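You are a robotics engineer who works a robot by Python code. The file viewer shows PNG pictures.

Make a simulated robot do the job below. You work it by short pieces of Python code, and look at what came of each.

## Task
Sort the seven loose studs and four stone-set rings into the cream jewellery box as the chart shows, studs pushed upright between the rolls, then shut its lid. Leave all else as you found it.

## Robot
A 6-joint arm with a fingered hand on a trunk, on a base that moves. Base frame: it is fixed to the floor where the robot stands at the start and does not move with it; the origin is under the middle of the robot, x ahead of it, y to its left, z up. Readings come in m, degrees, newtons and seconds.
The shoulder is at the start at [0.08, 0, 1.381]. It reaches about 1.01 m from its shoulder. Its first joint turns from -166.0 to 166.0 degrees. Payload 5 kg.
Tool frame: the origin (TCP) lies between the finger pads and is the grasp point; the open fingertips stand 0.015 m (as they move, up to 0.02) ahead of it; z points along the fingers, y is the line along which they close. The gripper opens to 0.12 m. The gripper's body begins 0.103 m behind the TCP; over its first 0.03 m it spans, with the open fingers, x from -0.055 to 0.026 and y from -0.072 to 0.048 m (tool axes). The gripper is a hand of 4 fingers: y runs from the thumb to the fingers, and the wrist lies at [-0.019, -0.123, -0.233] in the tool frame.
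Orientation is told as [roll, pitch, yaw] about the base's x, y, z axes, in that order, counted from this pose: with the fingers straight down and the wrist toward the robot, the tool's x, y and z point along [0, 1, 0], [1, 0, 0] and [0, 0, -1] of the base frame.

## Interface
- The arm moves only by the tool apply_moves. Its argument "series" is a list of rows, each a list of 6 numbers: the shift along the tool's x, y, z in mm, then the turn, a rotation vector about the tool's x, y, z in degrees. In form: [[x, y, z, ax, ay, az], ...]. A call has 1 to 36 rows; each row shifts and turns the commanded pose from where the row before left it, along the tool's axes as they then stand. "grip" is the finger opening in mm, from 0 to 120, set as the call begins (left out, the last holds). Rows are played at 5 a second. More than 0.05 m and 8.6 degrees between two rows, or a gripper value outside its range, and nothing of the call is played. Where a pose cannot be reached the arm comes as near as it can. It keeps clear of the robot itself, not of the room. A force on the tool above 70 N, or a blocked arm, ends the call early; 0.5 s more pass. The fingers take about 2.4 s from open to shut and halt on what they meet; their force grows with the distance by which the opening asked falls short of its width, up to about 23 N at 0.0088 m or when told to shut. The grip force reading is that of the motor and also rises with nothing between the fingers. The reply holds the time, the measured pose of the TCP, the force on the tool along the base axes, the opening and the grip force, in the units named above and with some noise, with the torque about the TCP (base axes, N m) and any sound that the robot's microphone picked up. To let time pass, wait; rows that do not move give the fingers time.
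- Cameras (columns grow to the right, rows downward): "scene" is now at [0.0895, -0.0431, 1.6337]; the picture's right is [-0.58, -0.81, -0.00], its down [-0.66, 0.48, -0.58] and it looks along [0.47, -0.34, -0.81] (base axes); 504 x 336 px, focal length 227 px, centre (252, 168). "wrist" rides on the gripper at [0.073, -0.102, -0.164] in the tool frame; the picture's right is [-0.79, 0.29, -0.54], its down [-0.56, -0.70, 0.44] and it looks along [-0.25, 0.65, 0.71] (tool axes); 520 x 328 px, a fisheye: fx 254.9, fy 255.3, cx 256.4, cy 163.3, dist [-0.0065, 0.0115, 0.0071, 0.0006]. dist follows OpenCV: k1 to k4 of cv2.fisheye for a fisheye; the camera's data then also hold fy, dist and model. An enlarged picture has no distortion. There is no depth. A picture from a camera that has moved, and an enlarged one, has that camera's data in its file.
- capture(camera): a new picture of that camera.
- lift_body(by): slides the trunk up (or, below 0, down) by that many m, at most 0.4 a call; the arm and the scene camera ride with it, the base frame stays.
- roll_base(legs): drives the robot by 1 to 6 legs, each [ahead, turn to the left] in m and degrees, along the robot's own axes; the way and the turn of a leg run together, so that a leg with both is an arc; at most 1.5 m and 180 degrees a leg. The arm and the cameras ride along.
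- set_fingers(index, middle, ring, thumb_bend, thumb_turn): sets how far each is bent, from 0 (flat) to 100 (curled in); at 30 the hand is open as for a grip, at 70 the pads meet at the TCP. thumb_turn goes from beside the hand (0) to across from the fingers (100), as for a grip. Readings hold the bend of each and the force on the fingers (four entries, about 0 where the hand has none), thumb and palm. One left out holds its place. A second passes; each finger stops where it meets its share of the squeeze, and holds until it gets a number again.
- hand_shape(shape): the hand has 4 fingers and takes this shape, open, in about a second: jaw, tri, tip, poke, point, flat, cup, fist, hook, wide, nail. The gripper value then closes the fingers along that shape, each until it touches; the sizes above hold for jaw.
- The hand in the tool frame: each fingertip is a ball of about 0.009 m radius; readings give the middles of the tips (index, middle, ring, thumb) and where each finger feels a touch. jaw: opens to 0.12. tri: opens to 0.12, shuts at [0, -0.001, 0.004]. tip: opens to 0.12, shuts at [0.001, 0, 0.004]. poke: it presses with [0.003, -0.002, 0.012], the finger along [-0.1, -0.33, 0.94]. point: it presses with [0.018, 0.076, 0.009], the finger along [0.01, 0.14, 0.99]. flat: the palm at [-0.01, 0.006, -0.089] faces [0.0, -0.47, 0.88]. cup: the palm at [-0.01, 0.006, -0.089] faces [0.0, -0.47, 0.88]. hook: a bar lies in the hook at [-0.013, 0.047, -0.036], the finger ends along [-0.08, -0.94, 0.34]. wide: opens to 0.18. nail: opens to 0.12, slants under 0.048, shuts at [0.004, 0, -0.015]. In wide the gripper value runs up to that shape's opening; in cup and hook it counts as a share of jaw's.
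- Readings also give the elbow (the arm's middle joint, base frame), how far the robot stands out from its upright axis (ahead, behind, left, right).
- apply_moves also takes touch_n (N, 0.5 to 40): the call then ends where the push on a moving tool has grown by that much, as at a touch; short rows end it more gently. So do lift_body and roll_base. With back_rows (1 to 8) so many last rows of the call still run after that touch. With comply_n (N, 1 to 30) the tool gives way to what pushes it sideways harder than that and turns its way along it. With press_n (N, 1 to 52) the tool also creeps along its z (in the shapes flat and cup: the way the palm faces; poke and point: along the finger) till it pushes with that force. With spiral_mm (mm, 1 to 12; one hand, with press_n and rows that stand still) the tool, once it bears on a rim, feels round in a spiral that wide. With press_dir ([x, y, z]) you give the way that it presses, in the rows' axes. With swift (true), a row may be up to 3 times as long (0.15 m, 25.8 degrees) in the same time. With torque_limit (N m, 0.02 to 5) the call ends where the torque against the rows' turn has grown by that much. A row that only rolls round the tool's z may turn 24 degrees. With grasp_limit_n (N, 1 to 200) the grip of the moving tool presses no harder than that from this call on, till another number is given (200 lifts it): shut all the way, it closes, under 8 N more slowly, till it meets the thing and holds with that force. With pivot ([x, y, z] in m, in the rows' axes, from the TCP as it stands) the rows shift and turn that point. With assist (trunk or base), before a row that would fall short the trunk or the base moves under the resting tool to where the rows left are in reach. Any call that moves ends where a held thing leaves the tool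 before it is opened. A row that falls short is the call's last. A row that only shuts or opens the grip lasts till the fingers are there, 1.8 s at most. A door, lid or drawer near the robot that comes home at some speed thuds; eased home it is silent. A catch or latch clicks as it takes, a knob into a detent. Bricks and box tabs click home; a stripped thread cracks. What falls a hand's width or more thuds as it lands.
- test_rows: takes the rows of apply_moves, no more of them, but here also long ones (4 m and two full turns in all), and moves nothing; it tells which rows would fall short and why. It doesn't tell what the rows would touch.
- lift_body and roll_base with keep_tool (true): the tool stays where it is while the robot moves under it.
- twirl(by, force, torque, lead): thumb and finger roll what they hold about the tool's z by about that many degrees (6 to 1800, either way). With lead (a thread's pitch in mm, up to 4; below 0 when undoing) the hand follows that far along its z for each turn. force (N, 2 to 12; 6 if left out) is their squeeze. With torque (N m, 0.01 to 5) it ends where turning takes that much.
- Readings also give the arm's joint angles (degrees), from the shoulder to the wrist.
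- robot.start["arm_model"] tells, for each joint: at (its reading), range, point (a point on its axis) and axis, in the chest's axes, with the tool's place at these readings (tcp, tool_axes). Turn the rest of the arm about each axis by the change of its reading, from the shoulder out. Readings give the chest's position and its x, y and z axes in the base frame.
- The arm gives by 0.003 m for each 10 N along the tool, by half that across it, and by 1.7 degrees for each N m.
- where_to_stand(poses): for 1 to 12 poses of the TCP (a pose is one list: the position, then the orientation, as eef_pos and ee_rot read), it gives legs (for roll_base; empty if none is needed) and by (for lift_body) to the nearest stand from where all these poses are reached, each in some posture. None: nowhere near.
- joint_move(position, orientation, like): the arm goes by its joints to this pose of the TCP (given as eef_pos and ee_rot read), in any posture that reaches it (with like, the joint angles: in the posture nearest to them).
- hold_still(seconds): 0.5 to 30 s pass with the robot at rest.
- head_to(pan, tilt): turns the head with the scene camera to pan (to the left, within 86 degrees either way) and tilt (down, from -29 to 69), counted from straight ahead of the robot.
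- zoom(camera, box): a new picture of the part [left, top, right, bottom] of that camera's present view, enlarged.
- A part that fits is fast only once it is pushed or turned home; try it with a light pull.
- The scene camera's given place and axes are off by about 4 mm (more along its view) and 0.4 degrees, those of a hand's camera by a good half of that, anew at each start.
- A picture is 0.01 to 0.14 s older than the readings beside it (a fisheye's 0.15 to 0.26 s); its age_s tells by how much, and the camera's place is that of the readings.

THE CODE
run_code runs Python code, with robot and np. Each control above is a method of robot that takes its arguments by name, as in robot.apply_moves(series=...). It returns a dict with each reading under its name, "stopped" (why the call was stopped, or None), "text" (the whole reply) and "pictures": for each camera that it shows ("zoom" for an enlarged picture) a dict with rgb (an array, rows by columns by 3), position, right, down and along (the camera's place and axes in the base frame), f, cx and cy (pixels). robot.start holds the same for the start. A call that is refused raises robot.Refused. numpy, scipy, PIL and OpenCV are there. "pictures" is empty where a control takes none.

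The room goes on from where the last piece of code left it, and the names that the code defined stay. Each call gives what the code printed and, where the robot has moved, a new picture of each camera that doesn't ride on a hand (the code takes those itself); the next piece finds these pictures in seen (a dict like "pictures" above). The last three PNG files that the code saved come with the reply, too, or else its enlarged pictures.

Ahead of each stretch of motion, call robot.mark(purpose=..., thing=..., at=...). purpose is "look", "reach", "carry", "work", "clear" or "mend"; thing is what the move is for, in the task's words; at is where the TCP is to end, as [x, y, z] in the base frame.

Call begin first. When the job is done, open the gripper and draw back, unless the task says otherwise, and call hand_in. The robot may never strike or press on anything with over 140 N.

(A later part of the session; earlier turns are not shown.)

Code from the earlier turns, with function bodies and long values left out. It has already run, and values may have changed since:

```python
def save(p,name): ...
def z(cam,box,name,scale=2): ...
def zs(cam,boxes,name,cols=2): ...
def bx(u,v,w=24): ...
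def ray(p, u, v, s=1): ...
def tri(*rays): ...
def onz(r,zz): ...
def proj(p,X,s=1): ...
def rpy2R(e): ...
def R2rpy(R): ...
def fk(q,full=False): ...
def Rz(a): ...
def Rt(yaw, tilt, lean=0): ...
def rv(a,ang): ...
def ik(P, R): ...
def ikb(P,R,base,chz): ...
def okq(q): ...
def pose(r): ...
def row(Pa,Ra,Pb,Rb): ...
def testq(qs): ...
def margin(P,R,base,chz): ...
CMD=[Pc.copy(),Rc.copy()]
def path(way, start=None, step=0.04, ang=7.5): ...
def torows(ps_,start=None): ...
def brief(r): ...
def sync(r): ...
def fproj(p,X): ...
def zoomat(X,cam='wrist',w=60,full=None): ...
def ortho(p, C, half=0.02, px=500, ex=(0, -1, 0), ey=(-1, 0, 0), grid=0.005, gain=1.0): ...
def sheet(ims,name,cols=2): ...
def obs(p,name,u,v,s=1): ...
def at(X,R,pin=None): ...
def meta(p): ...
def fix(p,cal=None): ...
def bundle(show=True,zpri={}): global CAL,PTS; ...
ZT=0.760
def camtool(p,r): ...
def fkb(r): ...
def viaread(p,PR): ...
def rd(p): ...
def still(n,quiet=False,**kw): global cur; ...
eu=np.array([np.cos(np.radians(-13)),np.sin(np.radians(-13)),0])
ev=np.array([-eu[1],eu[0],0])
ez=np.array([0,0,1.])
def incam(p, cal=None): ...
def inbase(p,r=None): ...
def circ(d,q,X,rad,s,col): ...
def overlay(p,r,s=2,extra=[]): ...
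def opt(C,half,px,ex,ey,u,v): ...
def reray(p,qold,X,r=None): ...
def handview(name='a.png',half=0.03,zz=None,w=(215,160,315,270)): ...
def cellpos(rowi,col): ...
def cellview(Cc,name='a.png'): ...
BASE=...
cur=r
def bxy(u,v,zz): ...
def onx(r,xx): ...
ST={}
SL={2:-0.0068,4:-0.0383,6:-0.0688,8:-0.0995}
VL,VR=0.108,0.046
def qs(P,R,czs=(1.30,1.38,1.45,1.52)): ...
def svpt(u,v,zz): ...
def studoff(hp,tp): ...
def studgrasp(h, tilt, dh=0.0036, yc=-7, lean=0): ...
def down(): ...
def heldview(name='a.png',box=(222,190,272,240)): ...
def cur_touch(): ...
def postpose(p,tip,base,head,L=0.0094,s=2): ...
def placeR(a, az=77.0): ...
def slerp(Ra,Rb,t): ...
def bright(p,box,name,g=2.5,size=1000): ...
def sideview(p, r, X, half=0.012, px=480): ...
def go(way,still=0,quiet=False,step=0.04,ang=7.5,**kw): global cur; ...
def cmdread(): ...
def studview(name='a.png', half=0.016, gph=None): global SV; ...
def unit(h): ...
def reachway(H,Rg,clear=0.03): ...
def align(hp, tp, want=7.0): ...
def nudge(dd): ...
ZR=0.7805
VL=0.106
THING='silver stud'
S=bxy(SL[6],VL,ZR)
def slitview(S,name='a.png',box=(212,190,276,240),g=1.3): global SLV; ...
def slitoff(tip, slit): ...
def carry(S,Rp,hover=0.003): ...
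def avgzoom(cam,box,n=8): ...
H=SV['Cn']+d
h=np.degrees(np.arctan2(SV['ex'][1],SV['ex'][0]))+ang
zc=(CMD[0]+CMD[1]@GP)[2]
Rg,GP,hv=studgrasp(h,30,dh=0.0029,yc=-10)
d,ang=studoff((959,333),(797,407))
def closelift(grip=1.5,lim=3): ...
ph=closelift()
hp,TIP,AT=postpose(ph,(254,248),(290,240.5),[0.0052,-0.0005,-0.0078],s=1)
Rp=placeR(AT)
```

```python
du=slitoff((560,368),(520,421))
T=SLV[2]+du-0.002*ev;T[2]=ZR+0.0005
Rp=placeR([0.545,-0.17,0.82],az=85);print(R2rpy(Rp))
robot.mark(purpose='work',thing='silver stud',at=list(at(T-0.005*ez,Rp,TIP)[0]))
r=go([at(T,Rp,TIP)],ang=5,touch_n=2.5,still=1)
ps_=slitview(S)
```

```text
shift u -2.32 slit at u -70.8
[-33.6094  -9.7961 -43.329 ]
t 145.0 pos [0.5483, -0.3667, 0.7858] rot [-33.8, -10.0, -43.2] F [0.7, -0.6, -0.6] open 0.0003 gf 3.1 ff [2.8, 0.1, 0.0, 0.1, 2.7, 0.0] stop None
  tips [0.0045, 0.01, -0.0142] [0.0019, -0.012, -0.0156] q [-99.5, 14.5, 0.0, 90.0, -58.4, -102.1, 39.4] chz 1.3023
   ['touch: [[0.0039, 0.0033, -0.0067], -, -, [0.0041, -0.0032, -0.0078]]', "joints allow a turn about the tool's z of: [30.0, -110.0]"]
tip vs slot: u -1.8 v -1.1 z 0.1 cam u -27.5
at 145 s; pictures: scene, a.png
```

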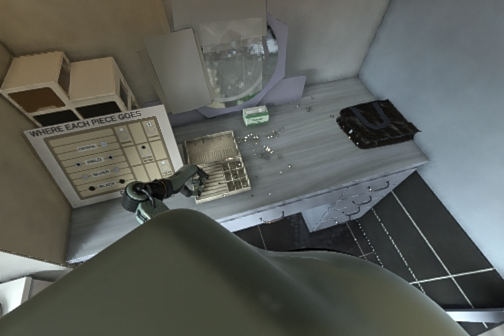

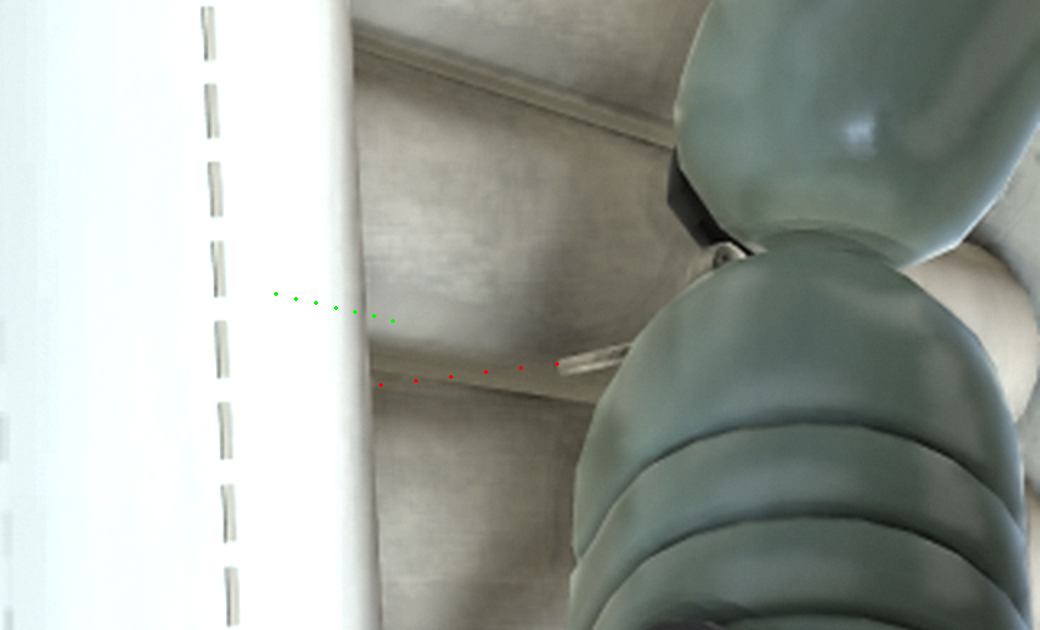

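```python
r=go([(CMD[0]-0.009*ez,CMD[1],0.0015)],touch_n=2)
ps_=slitview(S,g=1.8)
```

```text
t 146.7 pos [0.549, -0.3673, 0.7824] rot [-33.9, -9.6, -43.3] F [0.5, -0.3, 2.2] open 0.0009 gf 3.1 ff [3.7, 0.1, 0.1, 0.0, 4.6, 0.1] stop stopped in row 6: the force on the tool changed by as much as was asked; the commanded pose now lies on the row's line, as far along as the tool got
  tips [0.0045, 0.01, -0.0142] [0.0034, -0.0109, -0.0162] q [-99.4, 14.7, 0.0, 89.3, -58.0, -102.0, 39.8] chz 1.3023
   ['touch: [[0.0042, 0.0042, -0.0061], -, -, [0.0044, -0.0071, -0.008]]', "joints allow a turn about the tool's z of: [30.0, -110.0]", "stopped in row 6: the force on the tool changed by as much as was asked; the commanded pose now lies on the row's line, as far along as the tool got"]
tip vs slot: u -0.9 v -0.8 z -3.9 cam u -25.9
at 147 s; pictures: scene, a.png
```

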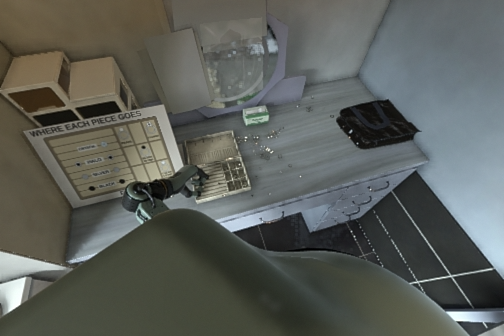

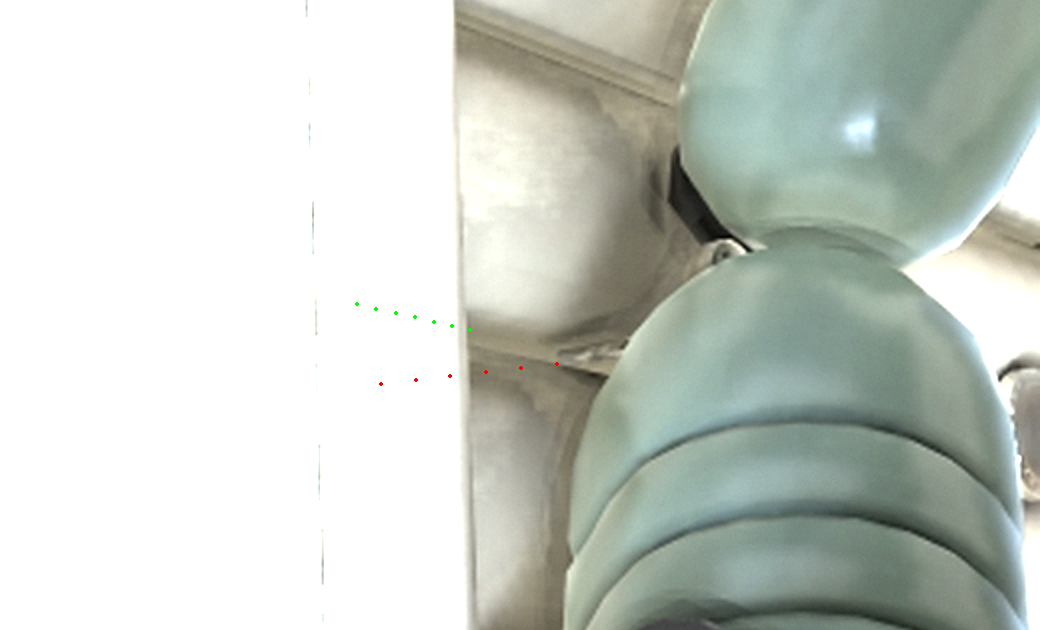

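```python
robot.mark(purpose='clear',thing='silver stud',at=list(CMD[0]+0.012*ez))
r=go([(CMD[0]+0.0005*ez,CMD[1])],grip=10,still=2,quiet=True)
ps_=slitview(S,'b.png',g=1.5)
r=go([(CMD[0]+0.012*ez,CMD[1],0.006)],still=1,quiet=True)
ps_=slitview(S,g=1.2)
```

```text
tip vs slot: u -0.8 v -0.9 z -3.4 cam u -25.7
tip vs slot: u -1.1 v -0.8 z 7.6 cam u -26.1
at 149 s; pictures: scene, b.png, a.png
```

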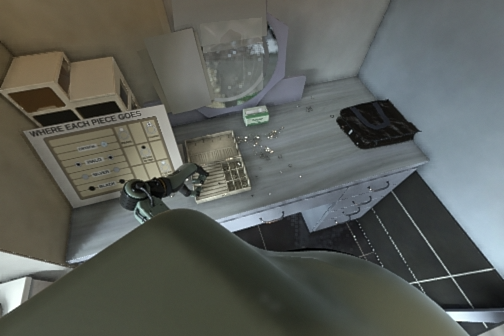

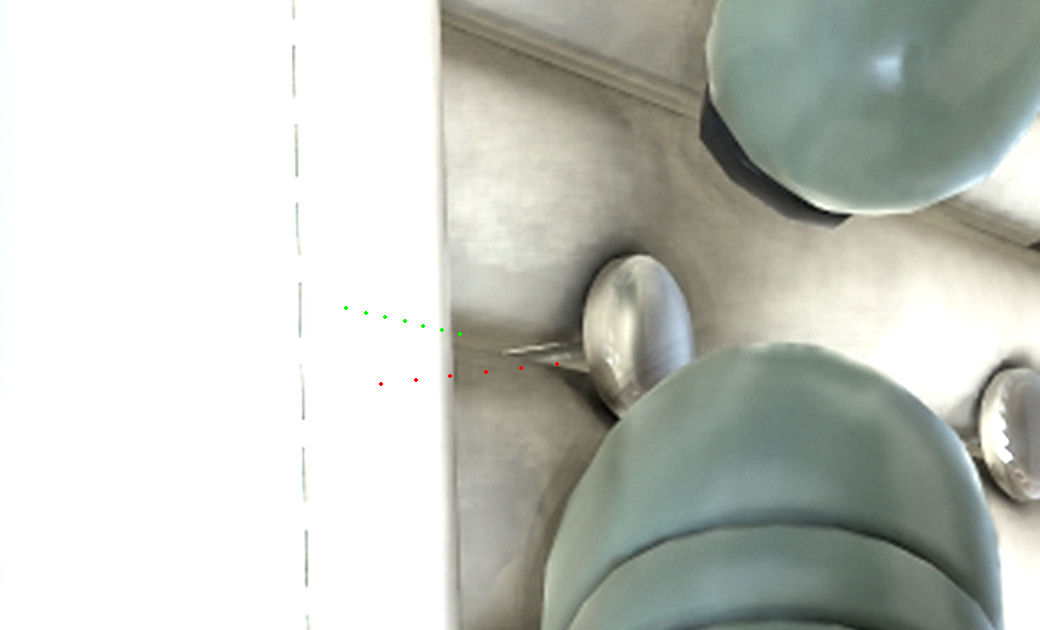

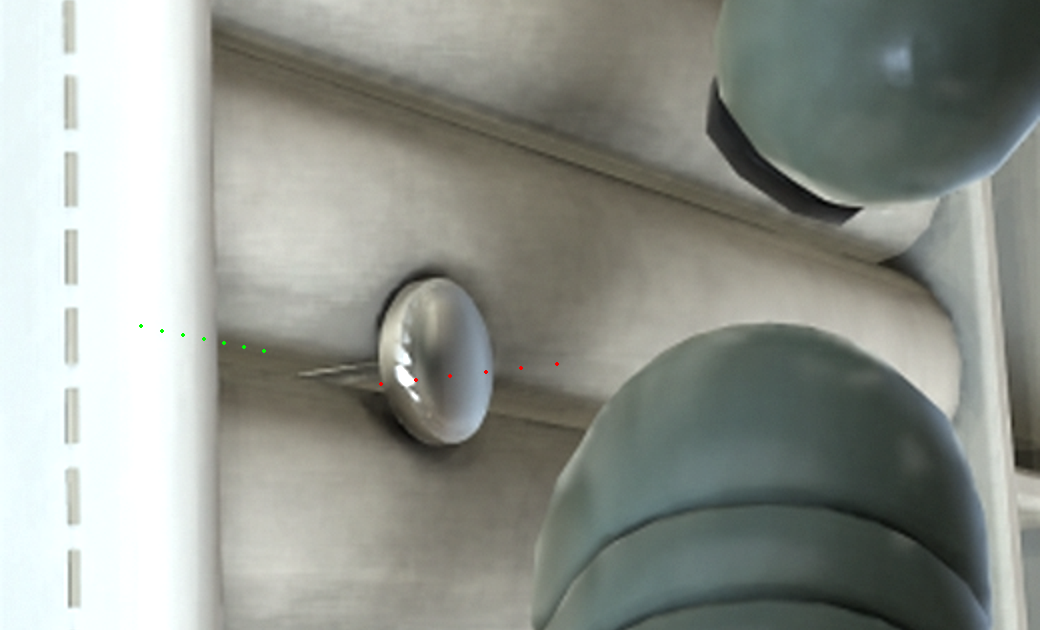

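```python
def plan(name,tilt=30,dh=0.0029,yc=-8.5):
    global GP
    H,h=ST[name];H=np.array([H[0],H[1],ZT+0.0043])
    Rg,GP_,hv=studgrasp(h,tilt,dh=dh,yc=yc);GP=GP_
    way=reachway(H,Rg);t=robot.test_rows(series=torows(path(way+[at(H,Rg,GP)])))['text']
    print(name,tilt,np.round(ikb(*at(H,Rg,GP),BASE,cur['chest position'][2])[0]),t[:200]);return H,Rg,way,t.startswith('every')
plan('haloA');plan('haloB')
H,Rg,way,ok=plan('haloA')
if not ok: H,Rg,way,ok=plan('haloB');NAME='haloB'
else: NAME='haloA'
THING='halo stud'
def approach(H,Rg,way,grip=14):
    robot.mark(purpose='reach',thing=THING,at=list(at(H,Rg,GP)[0]))
    r=go(way,grip=grip,quiet=True)
    r=go([(CMD[0]-0.008*ez,CMD[1],0.0015)],touch_n=1.5)
    return studview(gph=0.00485)
if ok: p=approach(H,Rg,way)
```

```text
haloA 30 [-44. -19.   0. 123.  -7. -58.  53.] would fall short: row 11, 12, 13, 14 (row 11: the arm would meet the robot's body; short by 0.006 m and 1.0 degrees; the last pose is in reach with the trunk moved by -0.05 m; with assist the robot lo
haloB 30 [-60.   7.   0.  97. -46. -93. 117.] every row is in reach
fingertips at the last pose, as now bent (base frame): [[0.46, -0.674, 0.769], [0.448, -0.636, 0.798], [0.433, -0.617, 0.794], [0.479, -0.651, 0.769]]
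haloA 30 [-44. -19.   0. 123.  -7. -58.  53.] would fall short: row 11, 12, 13, 14 (row 11: the arm would meet the robot's body; short by 0.006 m and 1.0 degrees; the last pose is in reach with the trunk moved by -0.05 m; with assist the robot lo
haloB 30 [-60.   7.   0.  97. -46. -93. 117.] every row is in reach
fingertips at the last pose, as now bent (base frame): [[0.46, -0.674, 0.769], [0.448, -0.636, 0.798], [0.433, -0.617, 0.794], [0.479, -0.651, 0.769]]
t 154.7 pos [0.4726, -0.6649, 0.7555] rot [30.2, 0.3, -133.9] F [-0.2, 0.5, 2.3] open 0.0144 gf 0.0 ff [0.0, 0.0, 0.0, 0.0, 1.8, 0.1] stop stopped in row 5: the force on the tool changed by as much as was asked; the commanded pose now lies on the row's line, as far along as the tool got
  tips [0.0046, 0.016, -0.0147] [0.0024, -0.0169, -0.0174] q [-59.7, 6.6, 0.0, 97.5, -45.3, -92.8, 117.2] chz 1.3023
   ['touch: [-, -, -, [-0.0021, -0.0146, -0.0071]]', "joints allow a turn about the tool's z of: [60.0, -80.0]", "stopped in row 5: the force on the tool changed by as much as was asked; the commanded pose now lies on the row's line, as far along as the tool got"]
grip point height 4.9 (cmd 5.3, read 5.3)
at 155 s; pictures: scene, a.png
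```

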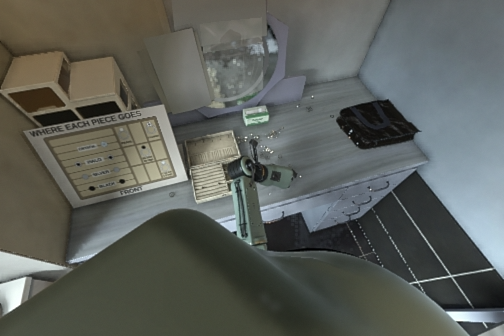

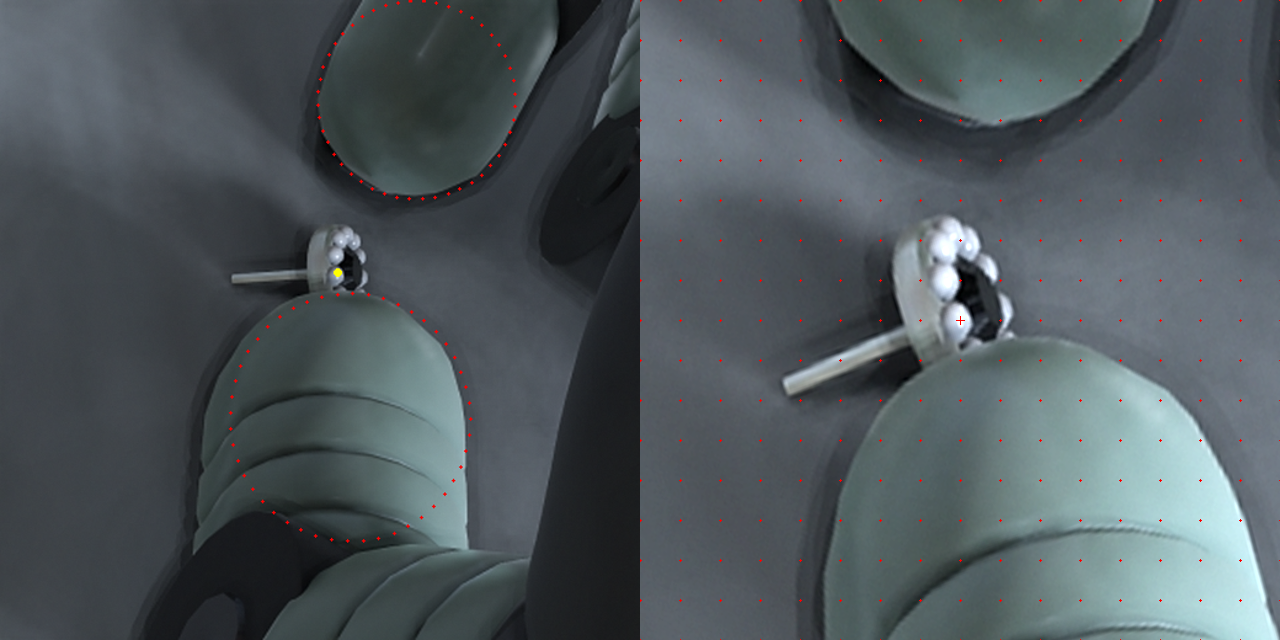

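```python
d,ang=studoff((955,311),(786,388))
S=bxy(SL[4]-0.001,VL-0.002,ZR)
ph=closelift()
```

```text
off along h 0.25, across 0.45 mm, yaw 10.1, len 9.99
t 156.2 pos [0.4727, -0.6651, 0.7552] rot [30.2, 0.3, -133.9] F [0.5, 0.0, 0.3] open 0.0027 gf 2.4 ff [2.2, 0.0, 0.0, 0.0, 2.7, 0.0] stop None
  tips [0.0049, 0.0091, -0.0151] [0.0021, -0.012, -0.017] q [-59.7, 6.6, 0.0, 97.5, -45.3, -92.7, 117.3] chz 1.3023
   ['mean force: [0.13, 0.34, 1.87]', 'touch: [[0.0054, 0.0026, -0.0082], -, -, [0.0034, -0.0079, -0.0083]]', "joints allow a turn about the tool's z of: [60.0, -80.0]"]
t 157.3 pos [0.4711, -0.6665, 0.7854] rot [30.2, 0.3, -133.9] F [-0.5, 0.5, -0.1] open 0.0023 gf 3.4 ff [2.0, 0.1, 0.0, 0.1, 1.8, 0.0] stop None
  tips [0.0049, 0.0091, -0.0151] [0.0021, -0.012, -0.017] q [-59.6, 7.3, 0.0, 101.8, -45.5, -96.2, 113.6] chz 1.3023
   ['touch: [[0.0057, 0.0033, -0.0081], -, -, [0.0045, -0.0062, -0.0083]]', "joints allow a turn about the tool's z of: [40.0, -90.0]"]
at 157 s; pictures: scene, a.png
```

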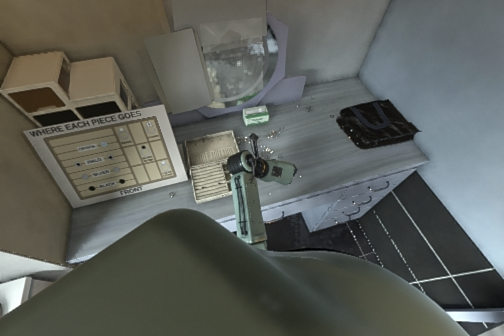

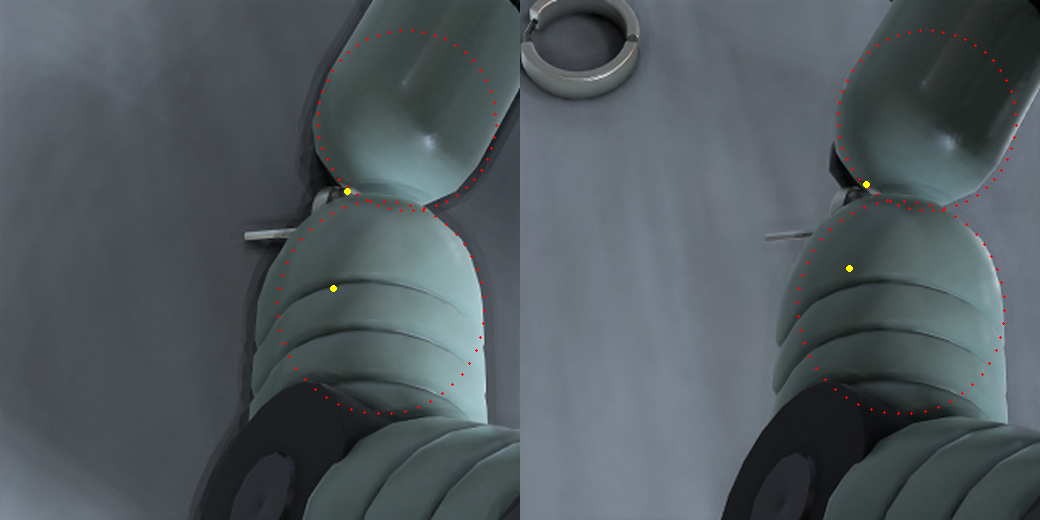

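```python
hp,TIP,AT=postpose(ph,(245,237),(290,234),[0.005,-0.0012,-0.0083],L=0.010,s=1)
Rp=placeR(AT*[1,0.85,1],az=79);print(R2rpy(Rp))
r=carry(S,Rp,hover=0.002)
ps_=slitview(S)
```

```text
head off plane -0.65 mm, across-view 9.58 mm; tip [ 0.0111 -0.0038 -0.0008] a [ 0.6498 -0.2116  0.73  ] tilt from z 41.7 side -12.2
[-41.6735 -10.4283 -46.6197]
t 161.6 pos [0.577, -0.3764, 0.7877] rot [-41.9, -10.3, -47.0] F [0.2, 0.3, -0.3] open 0.0023 gf 3.3 ff [1.9, 0.1, 0.1, 0.0, 1.7, 0.0] stop None
  tips [0.0049, 0.0091, -0.0151] [0.0021, -0.012, -0.017] q [-98.2, 23.8, 0.0, 73.6, -62.3, -104.8, 41.2] chz 1.3023
   ['mean force: [0.16, 0.47, -0.04]', 'touch: [[0.0053, 0.0028, -0.0085], -, -, [0.0054, -0.004, -0.0078]]', "joints allow a turn about the tool's z of: [30.0, -110.0]"]
tip vs slot: u 0.1 v -0.4 z 1.1 cam u -5.9
at 162 s; pictures: scene, a.png
```

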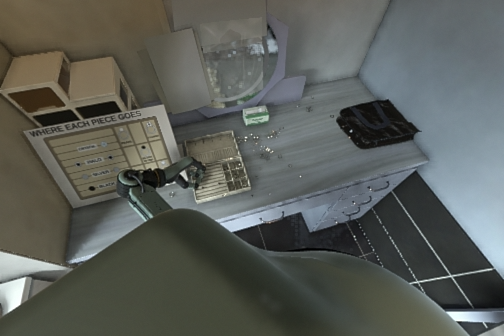

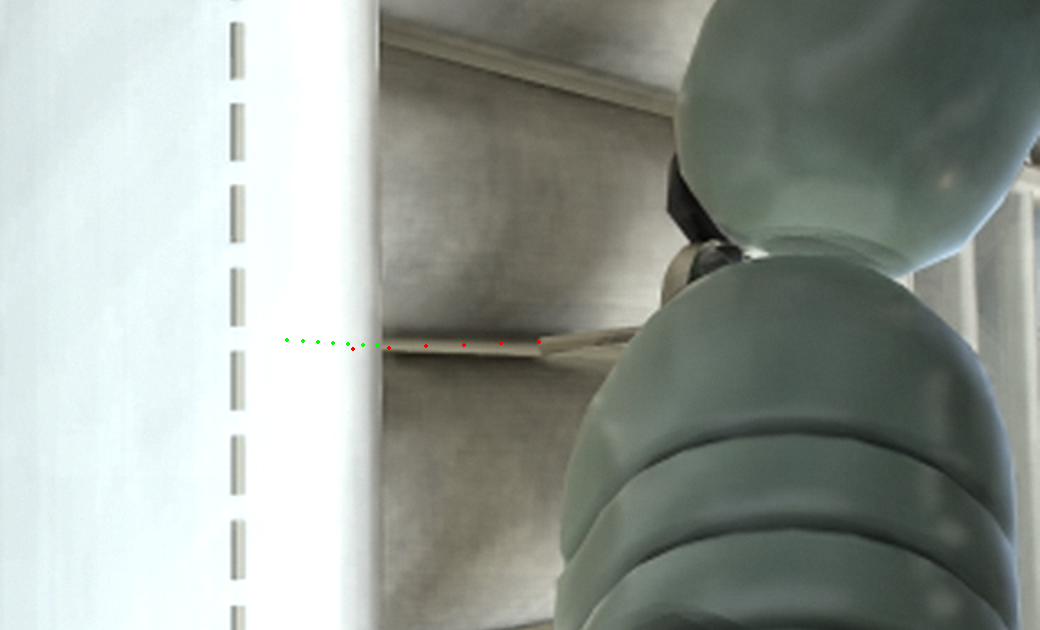

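```python
def push(du=np.zeros(3),depth=0.010):
    robot.mark(purpose='work',thing=THING,at=list(CMD[0]+du-0.006*ez))
    way=[(CMD[0]+du-0.001*ez,CMD[1]),(CMD[0]+du-depth*ez,CMD[1],0.0015)]
    r=go(way,touch_n=2);return slitview(S,g=1.6)
ps_=push()
```

```text
t 163.2 pos [0.5787, -0.3762, 0.7838] rot [-41.7, -10.2, -46.9] F [0.5, -0.4, 0.8] open 0.002 gf 3.1 ff [1.9, 0.0, 0.1, 0.0, 2.4, 0.1] stop stopped in row 6: the force on the tool changed by as much as was asked; the commanded pose now lies on the row's line, as far along as the tool got
  tips [0.0049, 0.0091, -0.0151] [0.0021, -0.012, -0.017] q [-98.3, 24.0, 0.0, 72.6, -62.1, -104.5, 42.0] chz 1.3023
   ['touch: [[0.0051, 0.0028, -0.007], -, -, [0.0038, -0.0051, -0.0083]]', "joints allow a turn about the tool's z of: [30.0, -120.0]", "stopped in row 6: the force on the tool changed by as much as was asked; the commanded pose now lies on the row's line, as far along as the tool got"]
tip vs slot: u 1.9 v -0.3 z -4.1 cam u -3.6
at 163 s; pictures: scene, a.png
```

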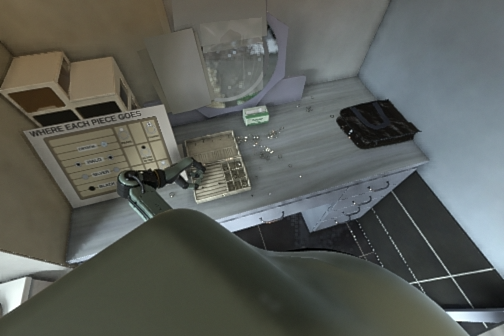

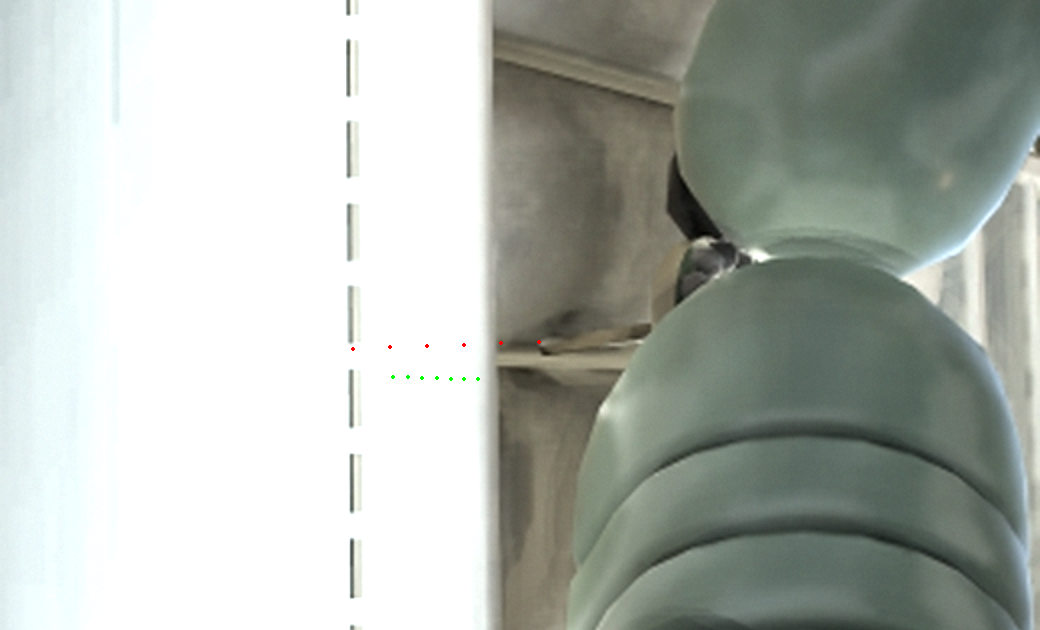

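```python
r=go([(CMD[0]-0.0008*eu+0.0003*ez,CMD[1]),(CMD[0]-0.0008*eu+0.0003*ez,CMD[1]),(CMD[0]-0.0008*eu-0.005*ez,CMD[1],0.001)],touch_n=2)
ps_=slitview(S,g=1.6)
```

```text
t 164.9 pos [0.5781, -0.3767, 0.7831] rot [-41.7, -10.2, -46.9] F [-0.1, 1.4, 0.8] open 0.0019 gf 2.8 ff [2.0, 0.1, 0.0, 0.0, 3.2, 0.0] stop stopped in row 5: the force on the tool changed by as much as was asked; the commanded pose now lies on the row's line, as far along as the tool got
  tips [0.0049, 0.0091, -0.0151] [0.0022, -0.0125, -0.0169] q [-98.3, 23.9, 0.0, 72.7, -62.0, -104.4, 42.0] chz 1.3023
   ['touch: [[0.0052, 0.0029, -0.0072], -, -, [0.0043, -0.0051, -0.0082]]', "joints allow a turn about the tool's z of: [30.0, -120.0]", "stopped in row 5: the force on the tool changed by as much as was asked; the commanded pose now lies on the row's line, as far along as the tool got"]
tip vs slot: u 1.4 v -1.0 z -4.8 cam u -4.0
at 165 s; pictures: scene, a.png
```

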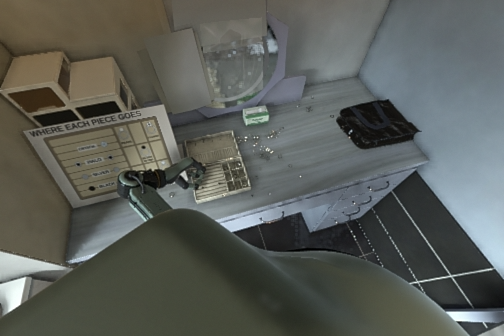

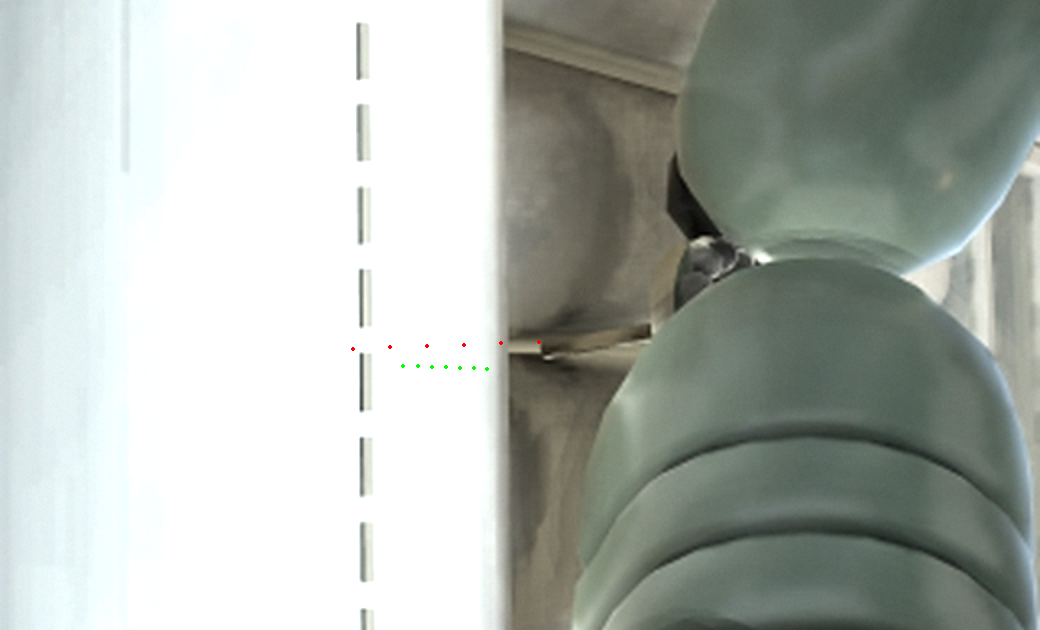

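```python
def release():
    robot.mark(purpose='clear',thing=THING,at=list(CMD[0]+0.012*ez))
    r=go([(CMD[0]+0.0005*ez,CMD[1])],grip=10,still=2,quiet=True)
    p=slitview(S,'b.png',g=1.5)
    r=go([(CMD[0]+0.012*ez,CMD[1],0.006)],still=1,quiet=True)
    return slitview(S,g=1.2)
ps_=release()
```

```text
tip vs slot: u 0.8 v -1.0 z -3.9 cam u -4.6
tip vs slot: u -0.0 v -0.7 z 8.1 cam u -5.2
at 168 s; pictures: scene, b.png, a.png
```

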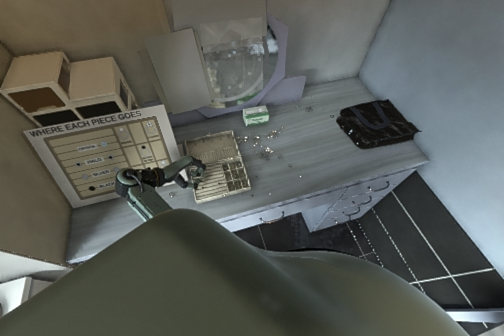

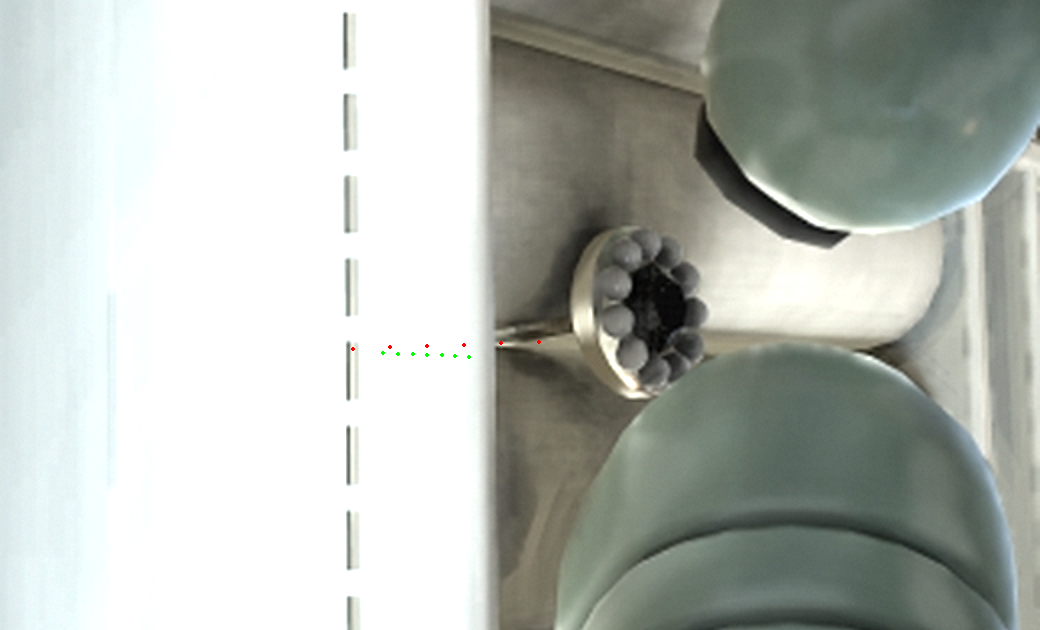

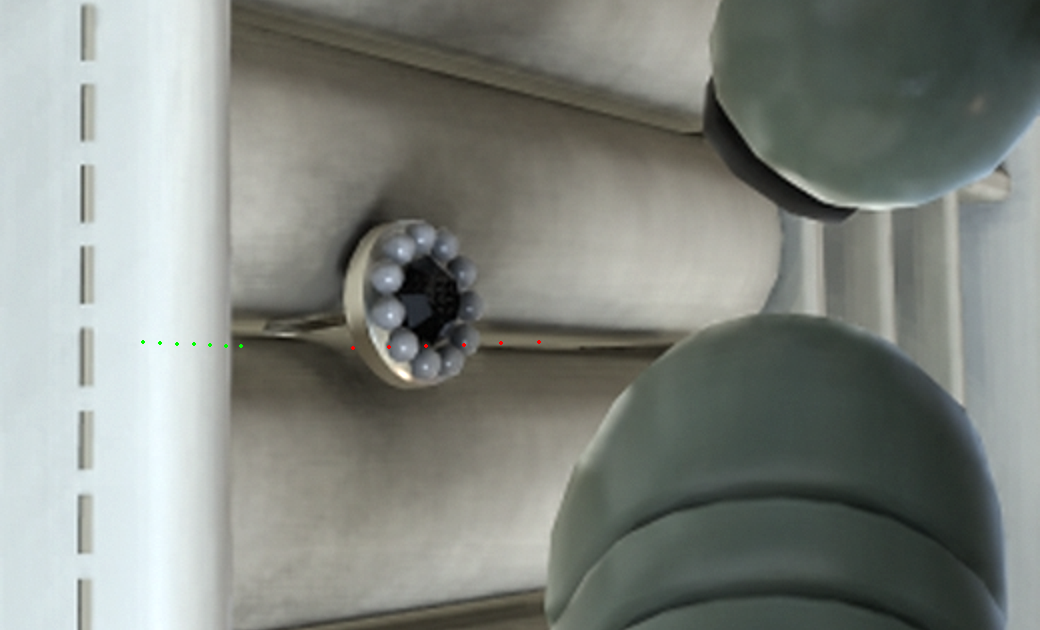

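```python
p,q,T=SLV
Hh=onz(ray(q,412,303+130,2),0.7822);print('head',(Hh-S)@eu,(Hh-S)@ev)
NC=np.array([0.0095,0.0022,-0.005])
TIP0=TIP.copy();Rq=placeR([0.57,-0.06,0.82])
Tg=Hh-0.0015*eu-0.001*ev;Tg[2]=0.7875
robot.mark(purpose='work',thing='halo stud',at=list(at(Tg,Rq,NC)[0]))
r=go([at(Tg,Rq,NC)],grip=1.5,ang=5,still=2)
TIP=NC;ps_=slitview(S,g=1.2)
```

```text
head 0.0020893621541856664 0.00031992348339838426
t 168.9 pos [0.5722, -0.373, 0.7879] rot [-34.7, -3.8, -48.6] F [-0.1, -0.3, -0.2] open 0.0001 gf 3.3 ff [0.1, 0.0, 0.0, 0.0, 0.0, 0.0] stop None
  tips [0.0052, 0.0068, -0.014] [0.0035, -0.0094, -0.0161] q [-95.7, 22.1, 0.0, 81.7, -54.0, -106.1, 38.8] chz 1.3023
   ['mean force: [-0.4, -0.04, -0.34]', "joints allow a turn about the tool's z of: [20.0, -110.0]"]
tip vs slot: u 0.4 v -0.5 z 6.7 cam u -5.3
at 169 s; pictures: scene, a.png
```

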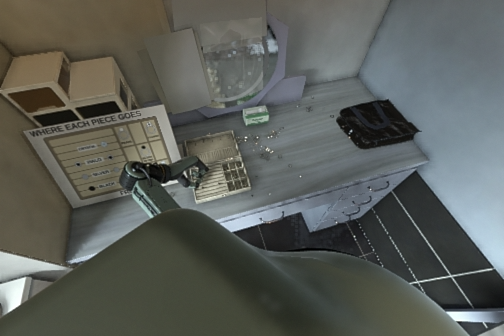

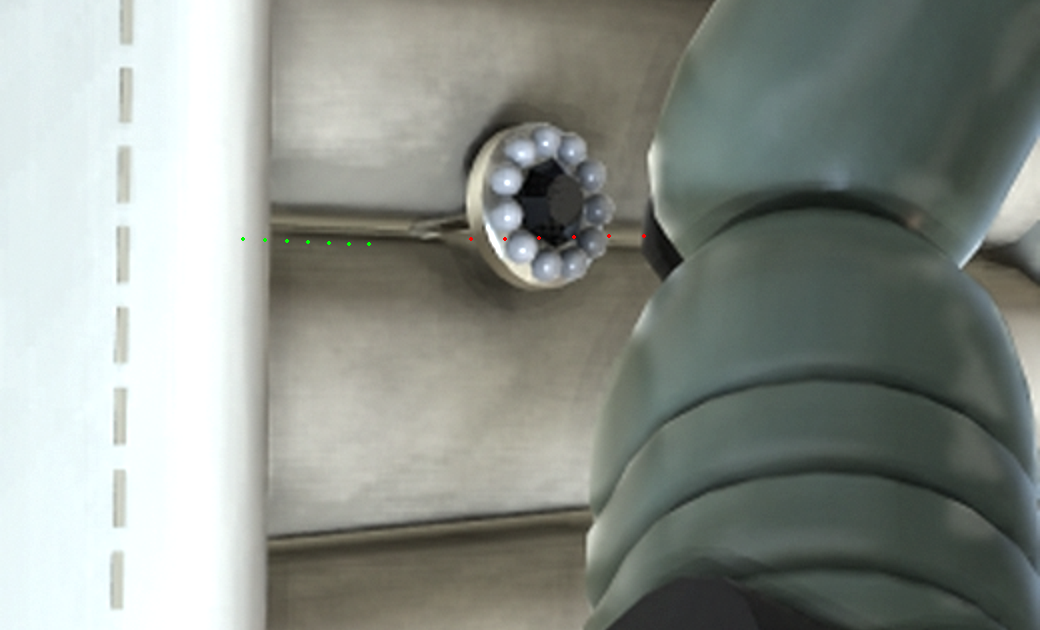

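```python
r=go([(CMD[0]+0.0008*ev-0.001*ez,CMD[1]),(CMD[0]+0.0008*ev-0.009*ez,CMD[1],0.001)],touch_n=2)
ps_=slitview(S,'b.png',g=1.6)
robot.mark(purpose='clear',thing='halo stud',at=list(CMD[0]+0.012*ez))
r=go([(CMD[0]+0.012*ez,CMD[1],0.006)],still=1,quiet=True)
ps_=slitview(S,g=1.2)
```

```text
t 171.2 pos [0.5729, -0.3715, 0.7825] rot [-34.7, -4.0, -48.6] F [0.1, 0.8, 0.5] open 0.0001 gf 3.6 ff [0.0, 0.0, 0.1, 0.1, 0.1, 0.0] stop stopped in row 9: the force on the tool changed by as much as was asked; the commanded pose now lies on the row's line, as far along as the tool got
  tips [0.0052, 0.0068, -0.014] [0.0035, -0.0094, -0.0161] q [-95.8, 22.2, 0.0, 80.5, -53.7, -105.5, 39.8] chz 1.3023
   ["joints allow a turn about the tool's z of: [30.0, -110.0]", "stopped in row 9: the force on the tool changed by as much as was asked; the commanded pose now lies on the row's line, as far along as the tool got"]
tip vs slot: u 0.5 v 1.5 z 0.9 cam u -6.1
tip vs slot: u 0.6 v 1.2 z 12.8 cam u -5.6
at 172 s; pictures: scene, b.png, a.png
```

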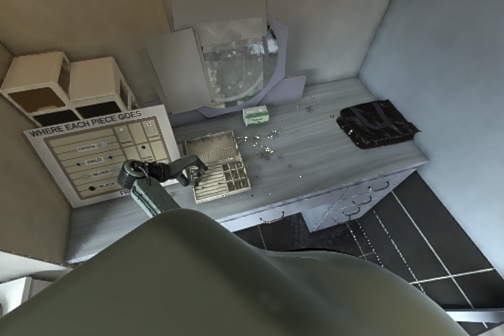

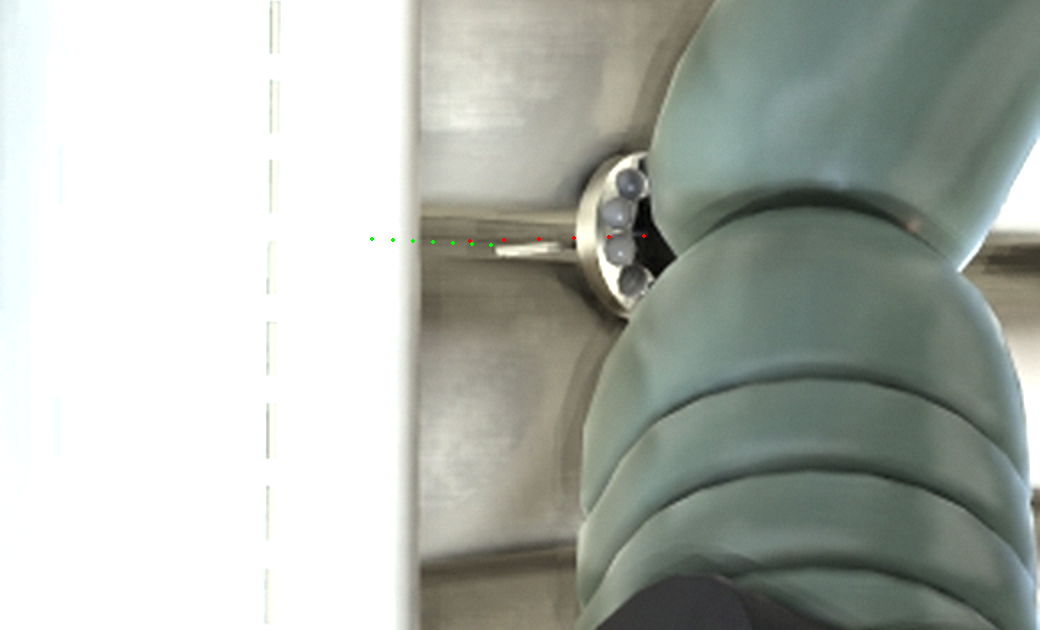

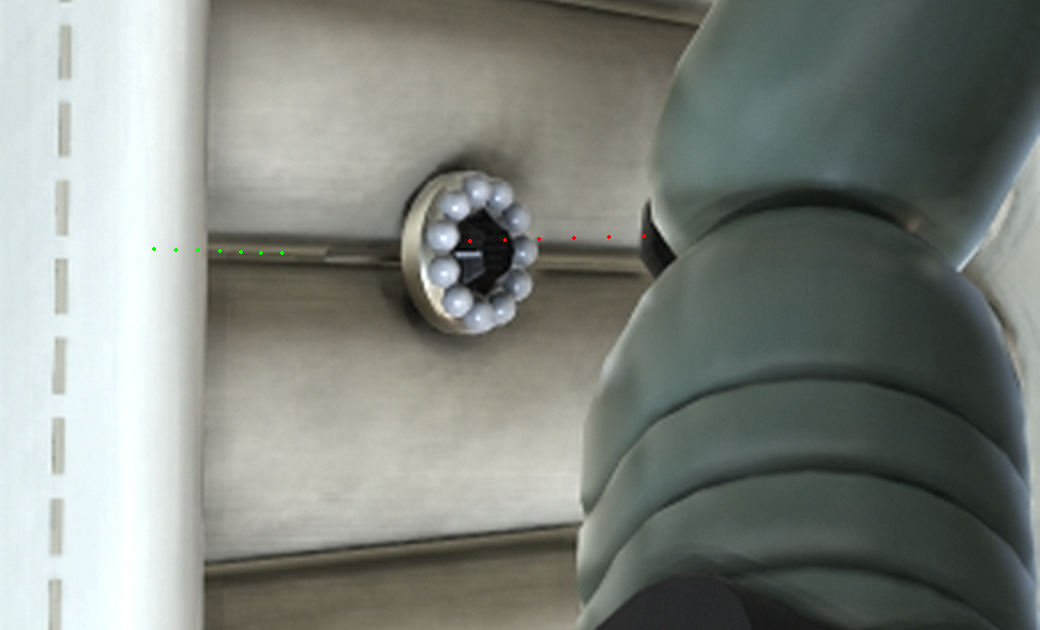

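```python
H,Rg,way,ok=plan('haloA')
for dz in (0.02,0.035,0.05,-0.05,-0.1):
    w=[(a[0]+dz*ez,)+tuple(a[1:]) for a in way[2:]+[at(H,Rg,GP)]]
    print(dz,robot.test_rows(series=torows(path(way[:2]+w)))['text'][:90])
TIP=np.array([0.0105,-0.003,-0.0005]);Rn=placeR([0.58,-0.12,0.80],az=79)
for n,P in (('4R',bxy(SL[4],VR,ZR)),('2R',bxy(SL[2],VR,ZR)),('8R',bxy(SL[8],VR,ZR)),('8L',bxy(SL[8],VL,ZR))): print(n,qs(*at(P,Rn,TIP),czs=(1.25,1.27,1.30,1.35)))
Hc,hc=ST['crystal'];Rc_,Gc,_=studgrasp(hc,30,yc=-8.5);print('crystal',qs(*at(Hc,Rc_,Gc),czs=(1.25,1.27,1.30,1.35)))
```

```text
haloA 30 [-44. -19.   0. 123.  -7. -58.  53.] would fall short: row 12, 13, 14 (row 12: the arm would meet the robot's body; short by 0.009 m and 0.0 degrees; the last pose is in reach with the trunk moved by -0.05 m; with assist the robot looks 
0.02 would fall short: row 13 (row 13: the arm would meet the robot's body; short by 0.005 m an
0.035 every row is in reach
fingertips at the last pose, as now bent (base frame): [[0.413, -0.5
0.05 every row is in reach
fingertips at the last pose, as now bent (base frame): [[0.413, -0.5
-0.05 would fall short: row 12, 13, 14, 15 (row 12: the arm would meet the robot's body; short b
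-0.1 would fall short: row 13, 14 (row 13: the arm would meet the robot's body; short by 0.031 
4R [[-91, 20, 92, -58, -105, 29], [-91, 19, 90, -58, -103, 31], [-91, 18, 86, -57, -101, 35], [-91, 18, 78, -56, -96, 42]]
2R [[-90, 24, 86, -57, -103, 30], [-90, 23, 83, -57, -101, 32], [-90, 23, 79, -56, -99, 36], [-90, 22, 71, -55, -94, 43]]
8R [[-94, 12, 103, -60, -109, 27], [-94, 11, 101, -59, -108, 30], [-94, 10, 97, -58, -105, 34], [-94, 10, 89, -56, -101, 41]]
8L [[-101, 16, 97, -61, -114, 32], [-101, 16, 95, -60, -112, 35], [-101, 15, 91, -58, -110, 39], [-101, 14, 83, -56, -105, 46]]
crystal [[-16, 35, 64, 46, -111, -55], [-16, 35, 60, 45, -109, -58], [-16, 35, 54, 44, -105, -62], [-16, 38, 41, 43, -97, -69]]
at 172 s; pictures: scene
```

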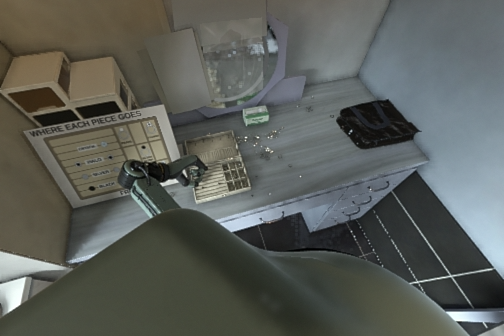

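```python
H,Rg,way,ok=plan('haloA')
robot.mark(purpose='reach',thing='halo stud',at=list(at(H,Rg,GP)[0]))
w=[way[0],at(H+[0.02,0.03,0.06],slerp(CMD[1],Rg,0.85),GP),at(H+0.053*ez,Rg,GP)]
r=go(w,grip=14,quiet=True)
r=robot.lift_body(by=-0.04);cur=r;sync(r);brief(r)
r=go([at(H+0.004*ez,Rg,GP)+(0.005,),at(H-0.004*ez,Rg,GP)+(0.0015,)],touch_n=1.5)
p=studview(gph=0.00485)
```

```text
haloA 30 [-44. -19.   0. 123.  -7. -58.  53.] would fall short: row 12, 13, 14 (row 12: the arm would meet the robot's body; short by 0.009 m and 0.0 degrees; the last pose is in reach with the trunk moved by -0.05 m; with assist the robot looks 
t 175.6 pos [0.4145, -0.5749, 0.7689] rot [29.7, 0.1, -78.1] F [0.0, 0.1, 0.4] open 0.0137 gf 0.0 ff [0.0, 0.0, 0.0, 0.1, 0.0, 0.1] stop None
  tips [0.005, 0.0174, -0.0138] [0.0035, -0.0168, -0.0157] q [-43.8, -17.3, 0.0, 130.3, -6.8, -67.5, 52.2] chz 1.2628
t 177.4 pos [0.4128, -0.5737, 0.7552] rot [30.2, 0.2, -77.6] F [-0.2, 0.5, -0.1] open 0.0149 gf 0.1 ff [0.0, 0.1, 0.1, 0.0, 0.1, 0.0] stop stopped in row 7: the force on the tool changed by as much as was asked; the commanded pose now lies on the row's line, as far along as the tool got
  tips [0.005, 0.0174, -0.0138] [0.0035, -0.0168, -0.0157] q [-43.4, -18.3, 0.0, 128.7, -6.0, -64.5, 51.9] chz 1.2627
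   ["joints allow a turn about the tool's z of: [60.0, 0.0]", "stopped in row 7: the force on the tool changed by as much as was asked; the commanded pose now lies on the row's line, as far along as the tool got"]
grip point height 4.9 (cmd 5.0, read 5.0)
at 177 s; pictures: scene, a.png
```

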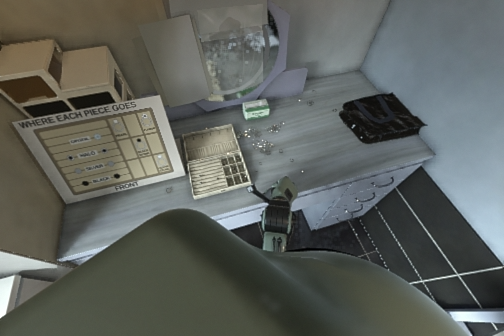

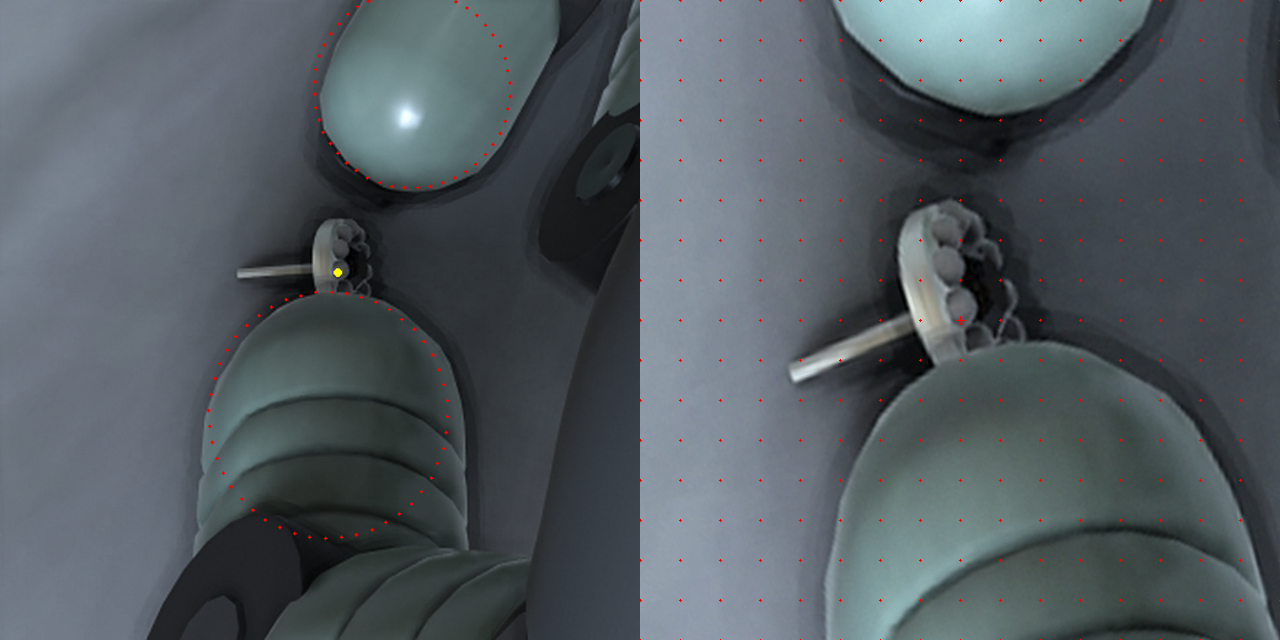

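```python
dd=0.0006*SV['ey']-0.0002*SV['ex']-0.0002*ez
r=go([(CMD[0]+dd,CMD[1])],quiet=True)
p=studview('b.png',gph=0.00485)
S=bxy(SL[4]-0.0005,VR-0.002,ZR)
ph=closelift()
```

```text
grip point height 4.9 (cmd 4.7, read 4.4)
t 179.3 pos [0.4122, -0.5752, 0.7547] rot [30.2, 0.2, -77.6] F [-0.2, 0.1, 0.6] open 0.0016 gf 3.2 ff [3.0, 0.0, 0.0, 0.0, 3.1, 0.0] stop None
  tips [0.0043, 0.0089, -0.0136] [0.0033, -0.0119, -0.0176] q [-43.0, -18.1, 0.0, 128.6, -5.6, -64.5, 51.4] chz 1.2628
   ['mean force: [-0.08, 0.14, 0.44]', 'touch: [[0.0043, 0.002, -0.0068], -, -, [0.0039, -0.006, -0.0074]]', "joints allow a turn about the tool's z of: [60.0, 0.0]"]
t 180.3 pos [0.4132, -0.5758, 0.7863] rot [30.2, 0.2, -77.6] F [0.5, -0.5, -0.6] open 0.0016 gf 2.5 ff [3.0, 0.1, 0.0, 0.0, 2.8, 0.1] stop None
  tips [0.0043, 0.0089, -0.0136] [0.0033, -0.0119, -0.0176] q [-43.0, -16.5, 0.0, 132.9, -5.5, -70.4, 50.9] chz 1.2628
   ['touch: [[0.0036, 0.0017, -0.0064], -, -, [0.0048, -0.0066, -0.0075]]', "joints allow a turn about the tool's z of: [50.0, 0.0]"]
at 180 s; pictures: scene, b.png, a.png
```

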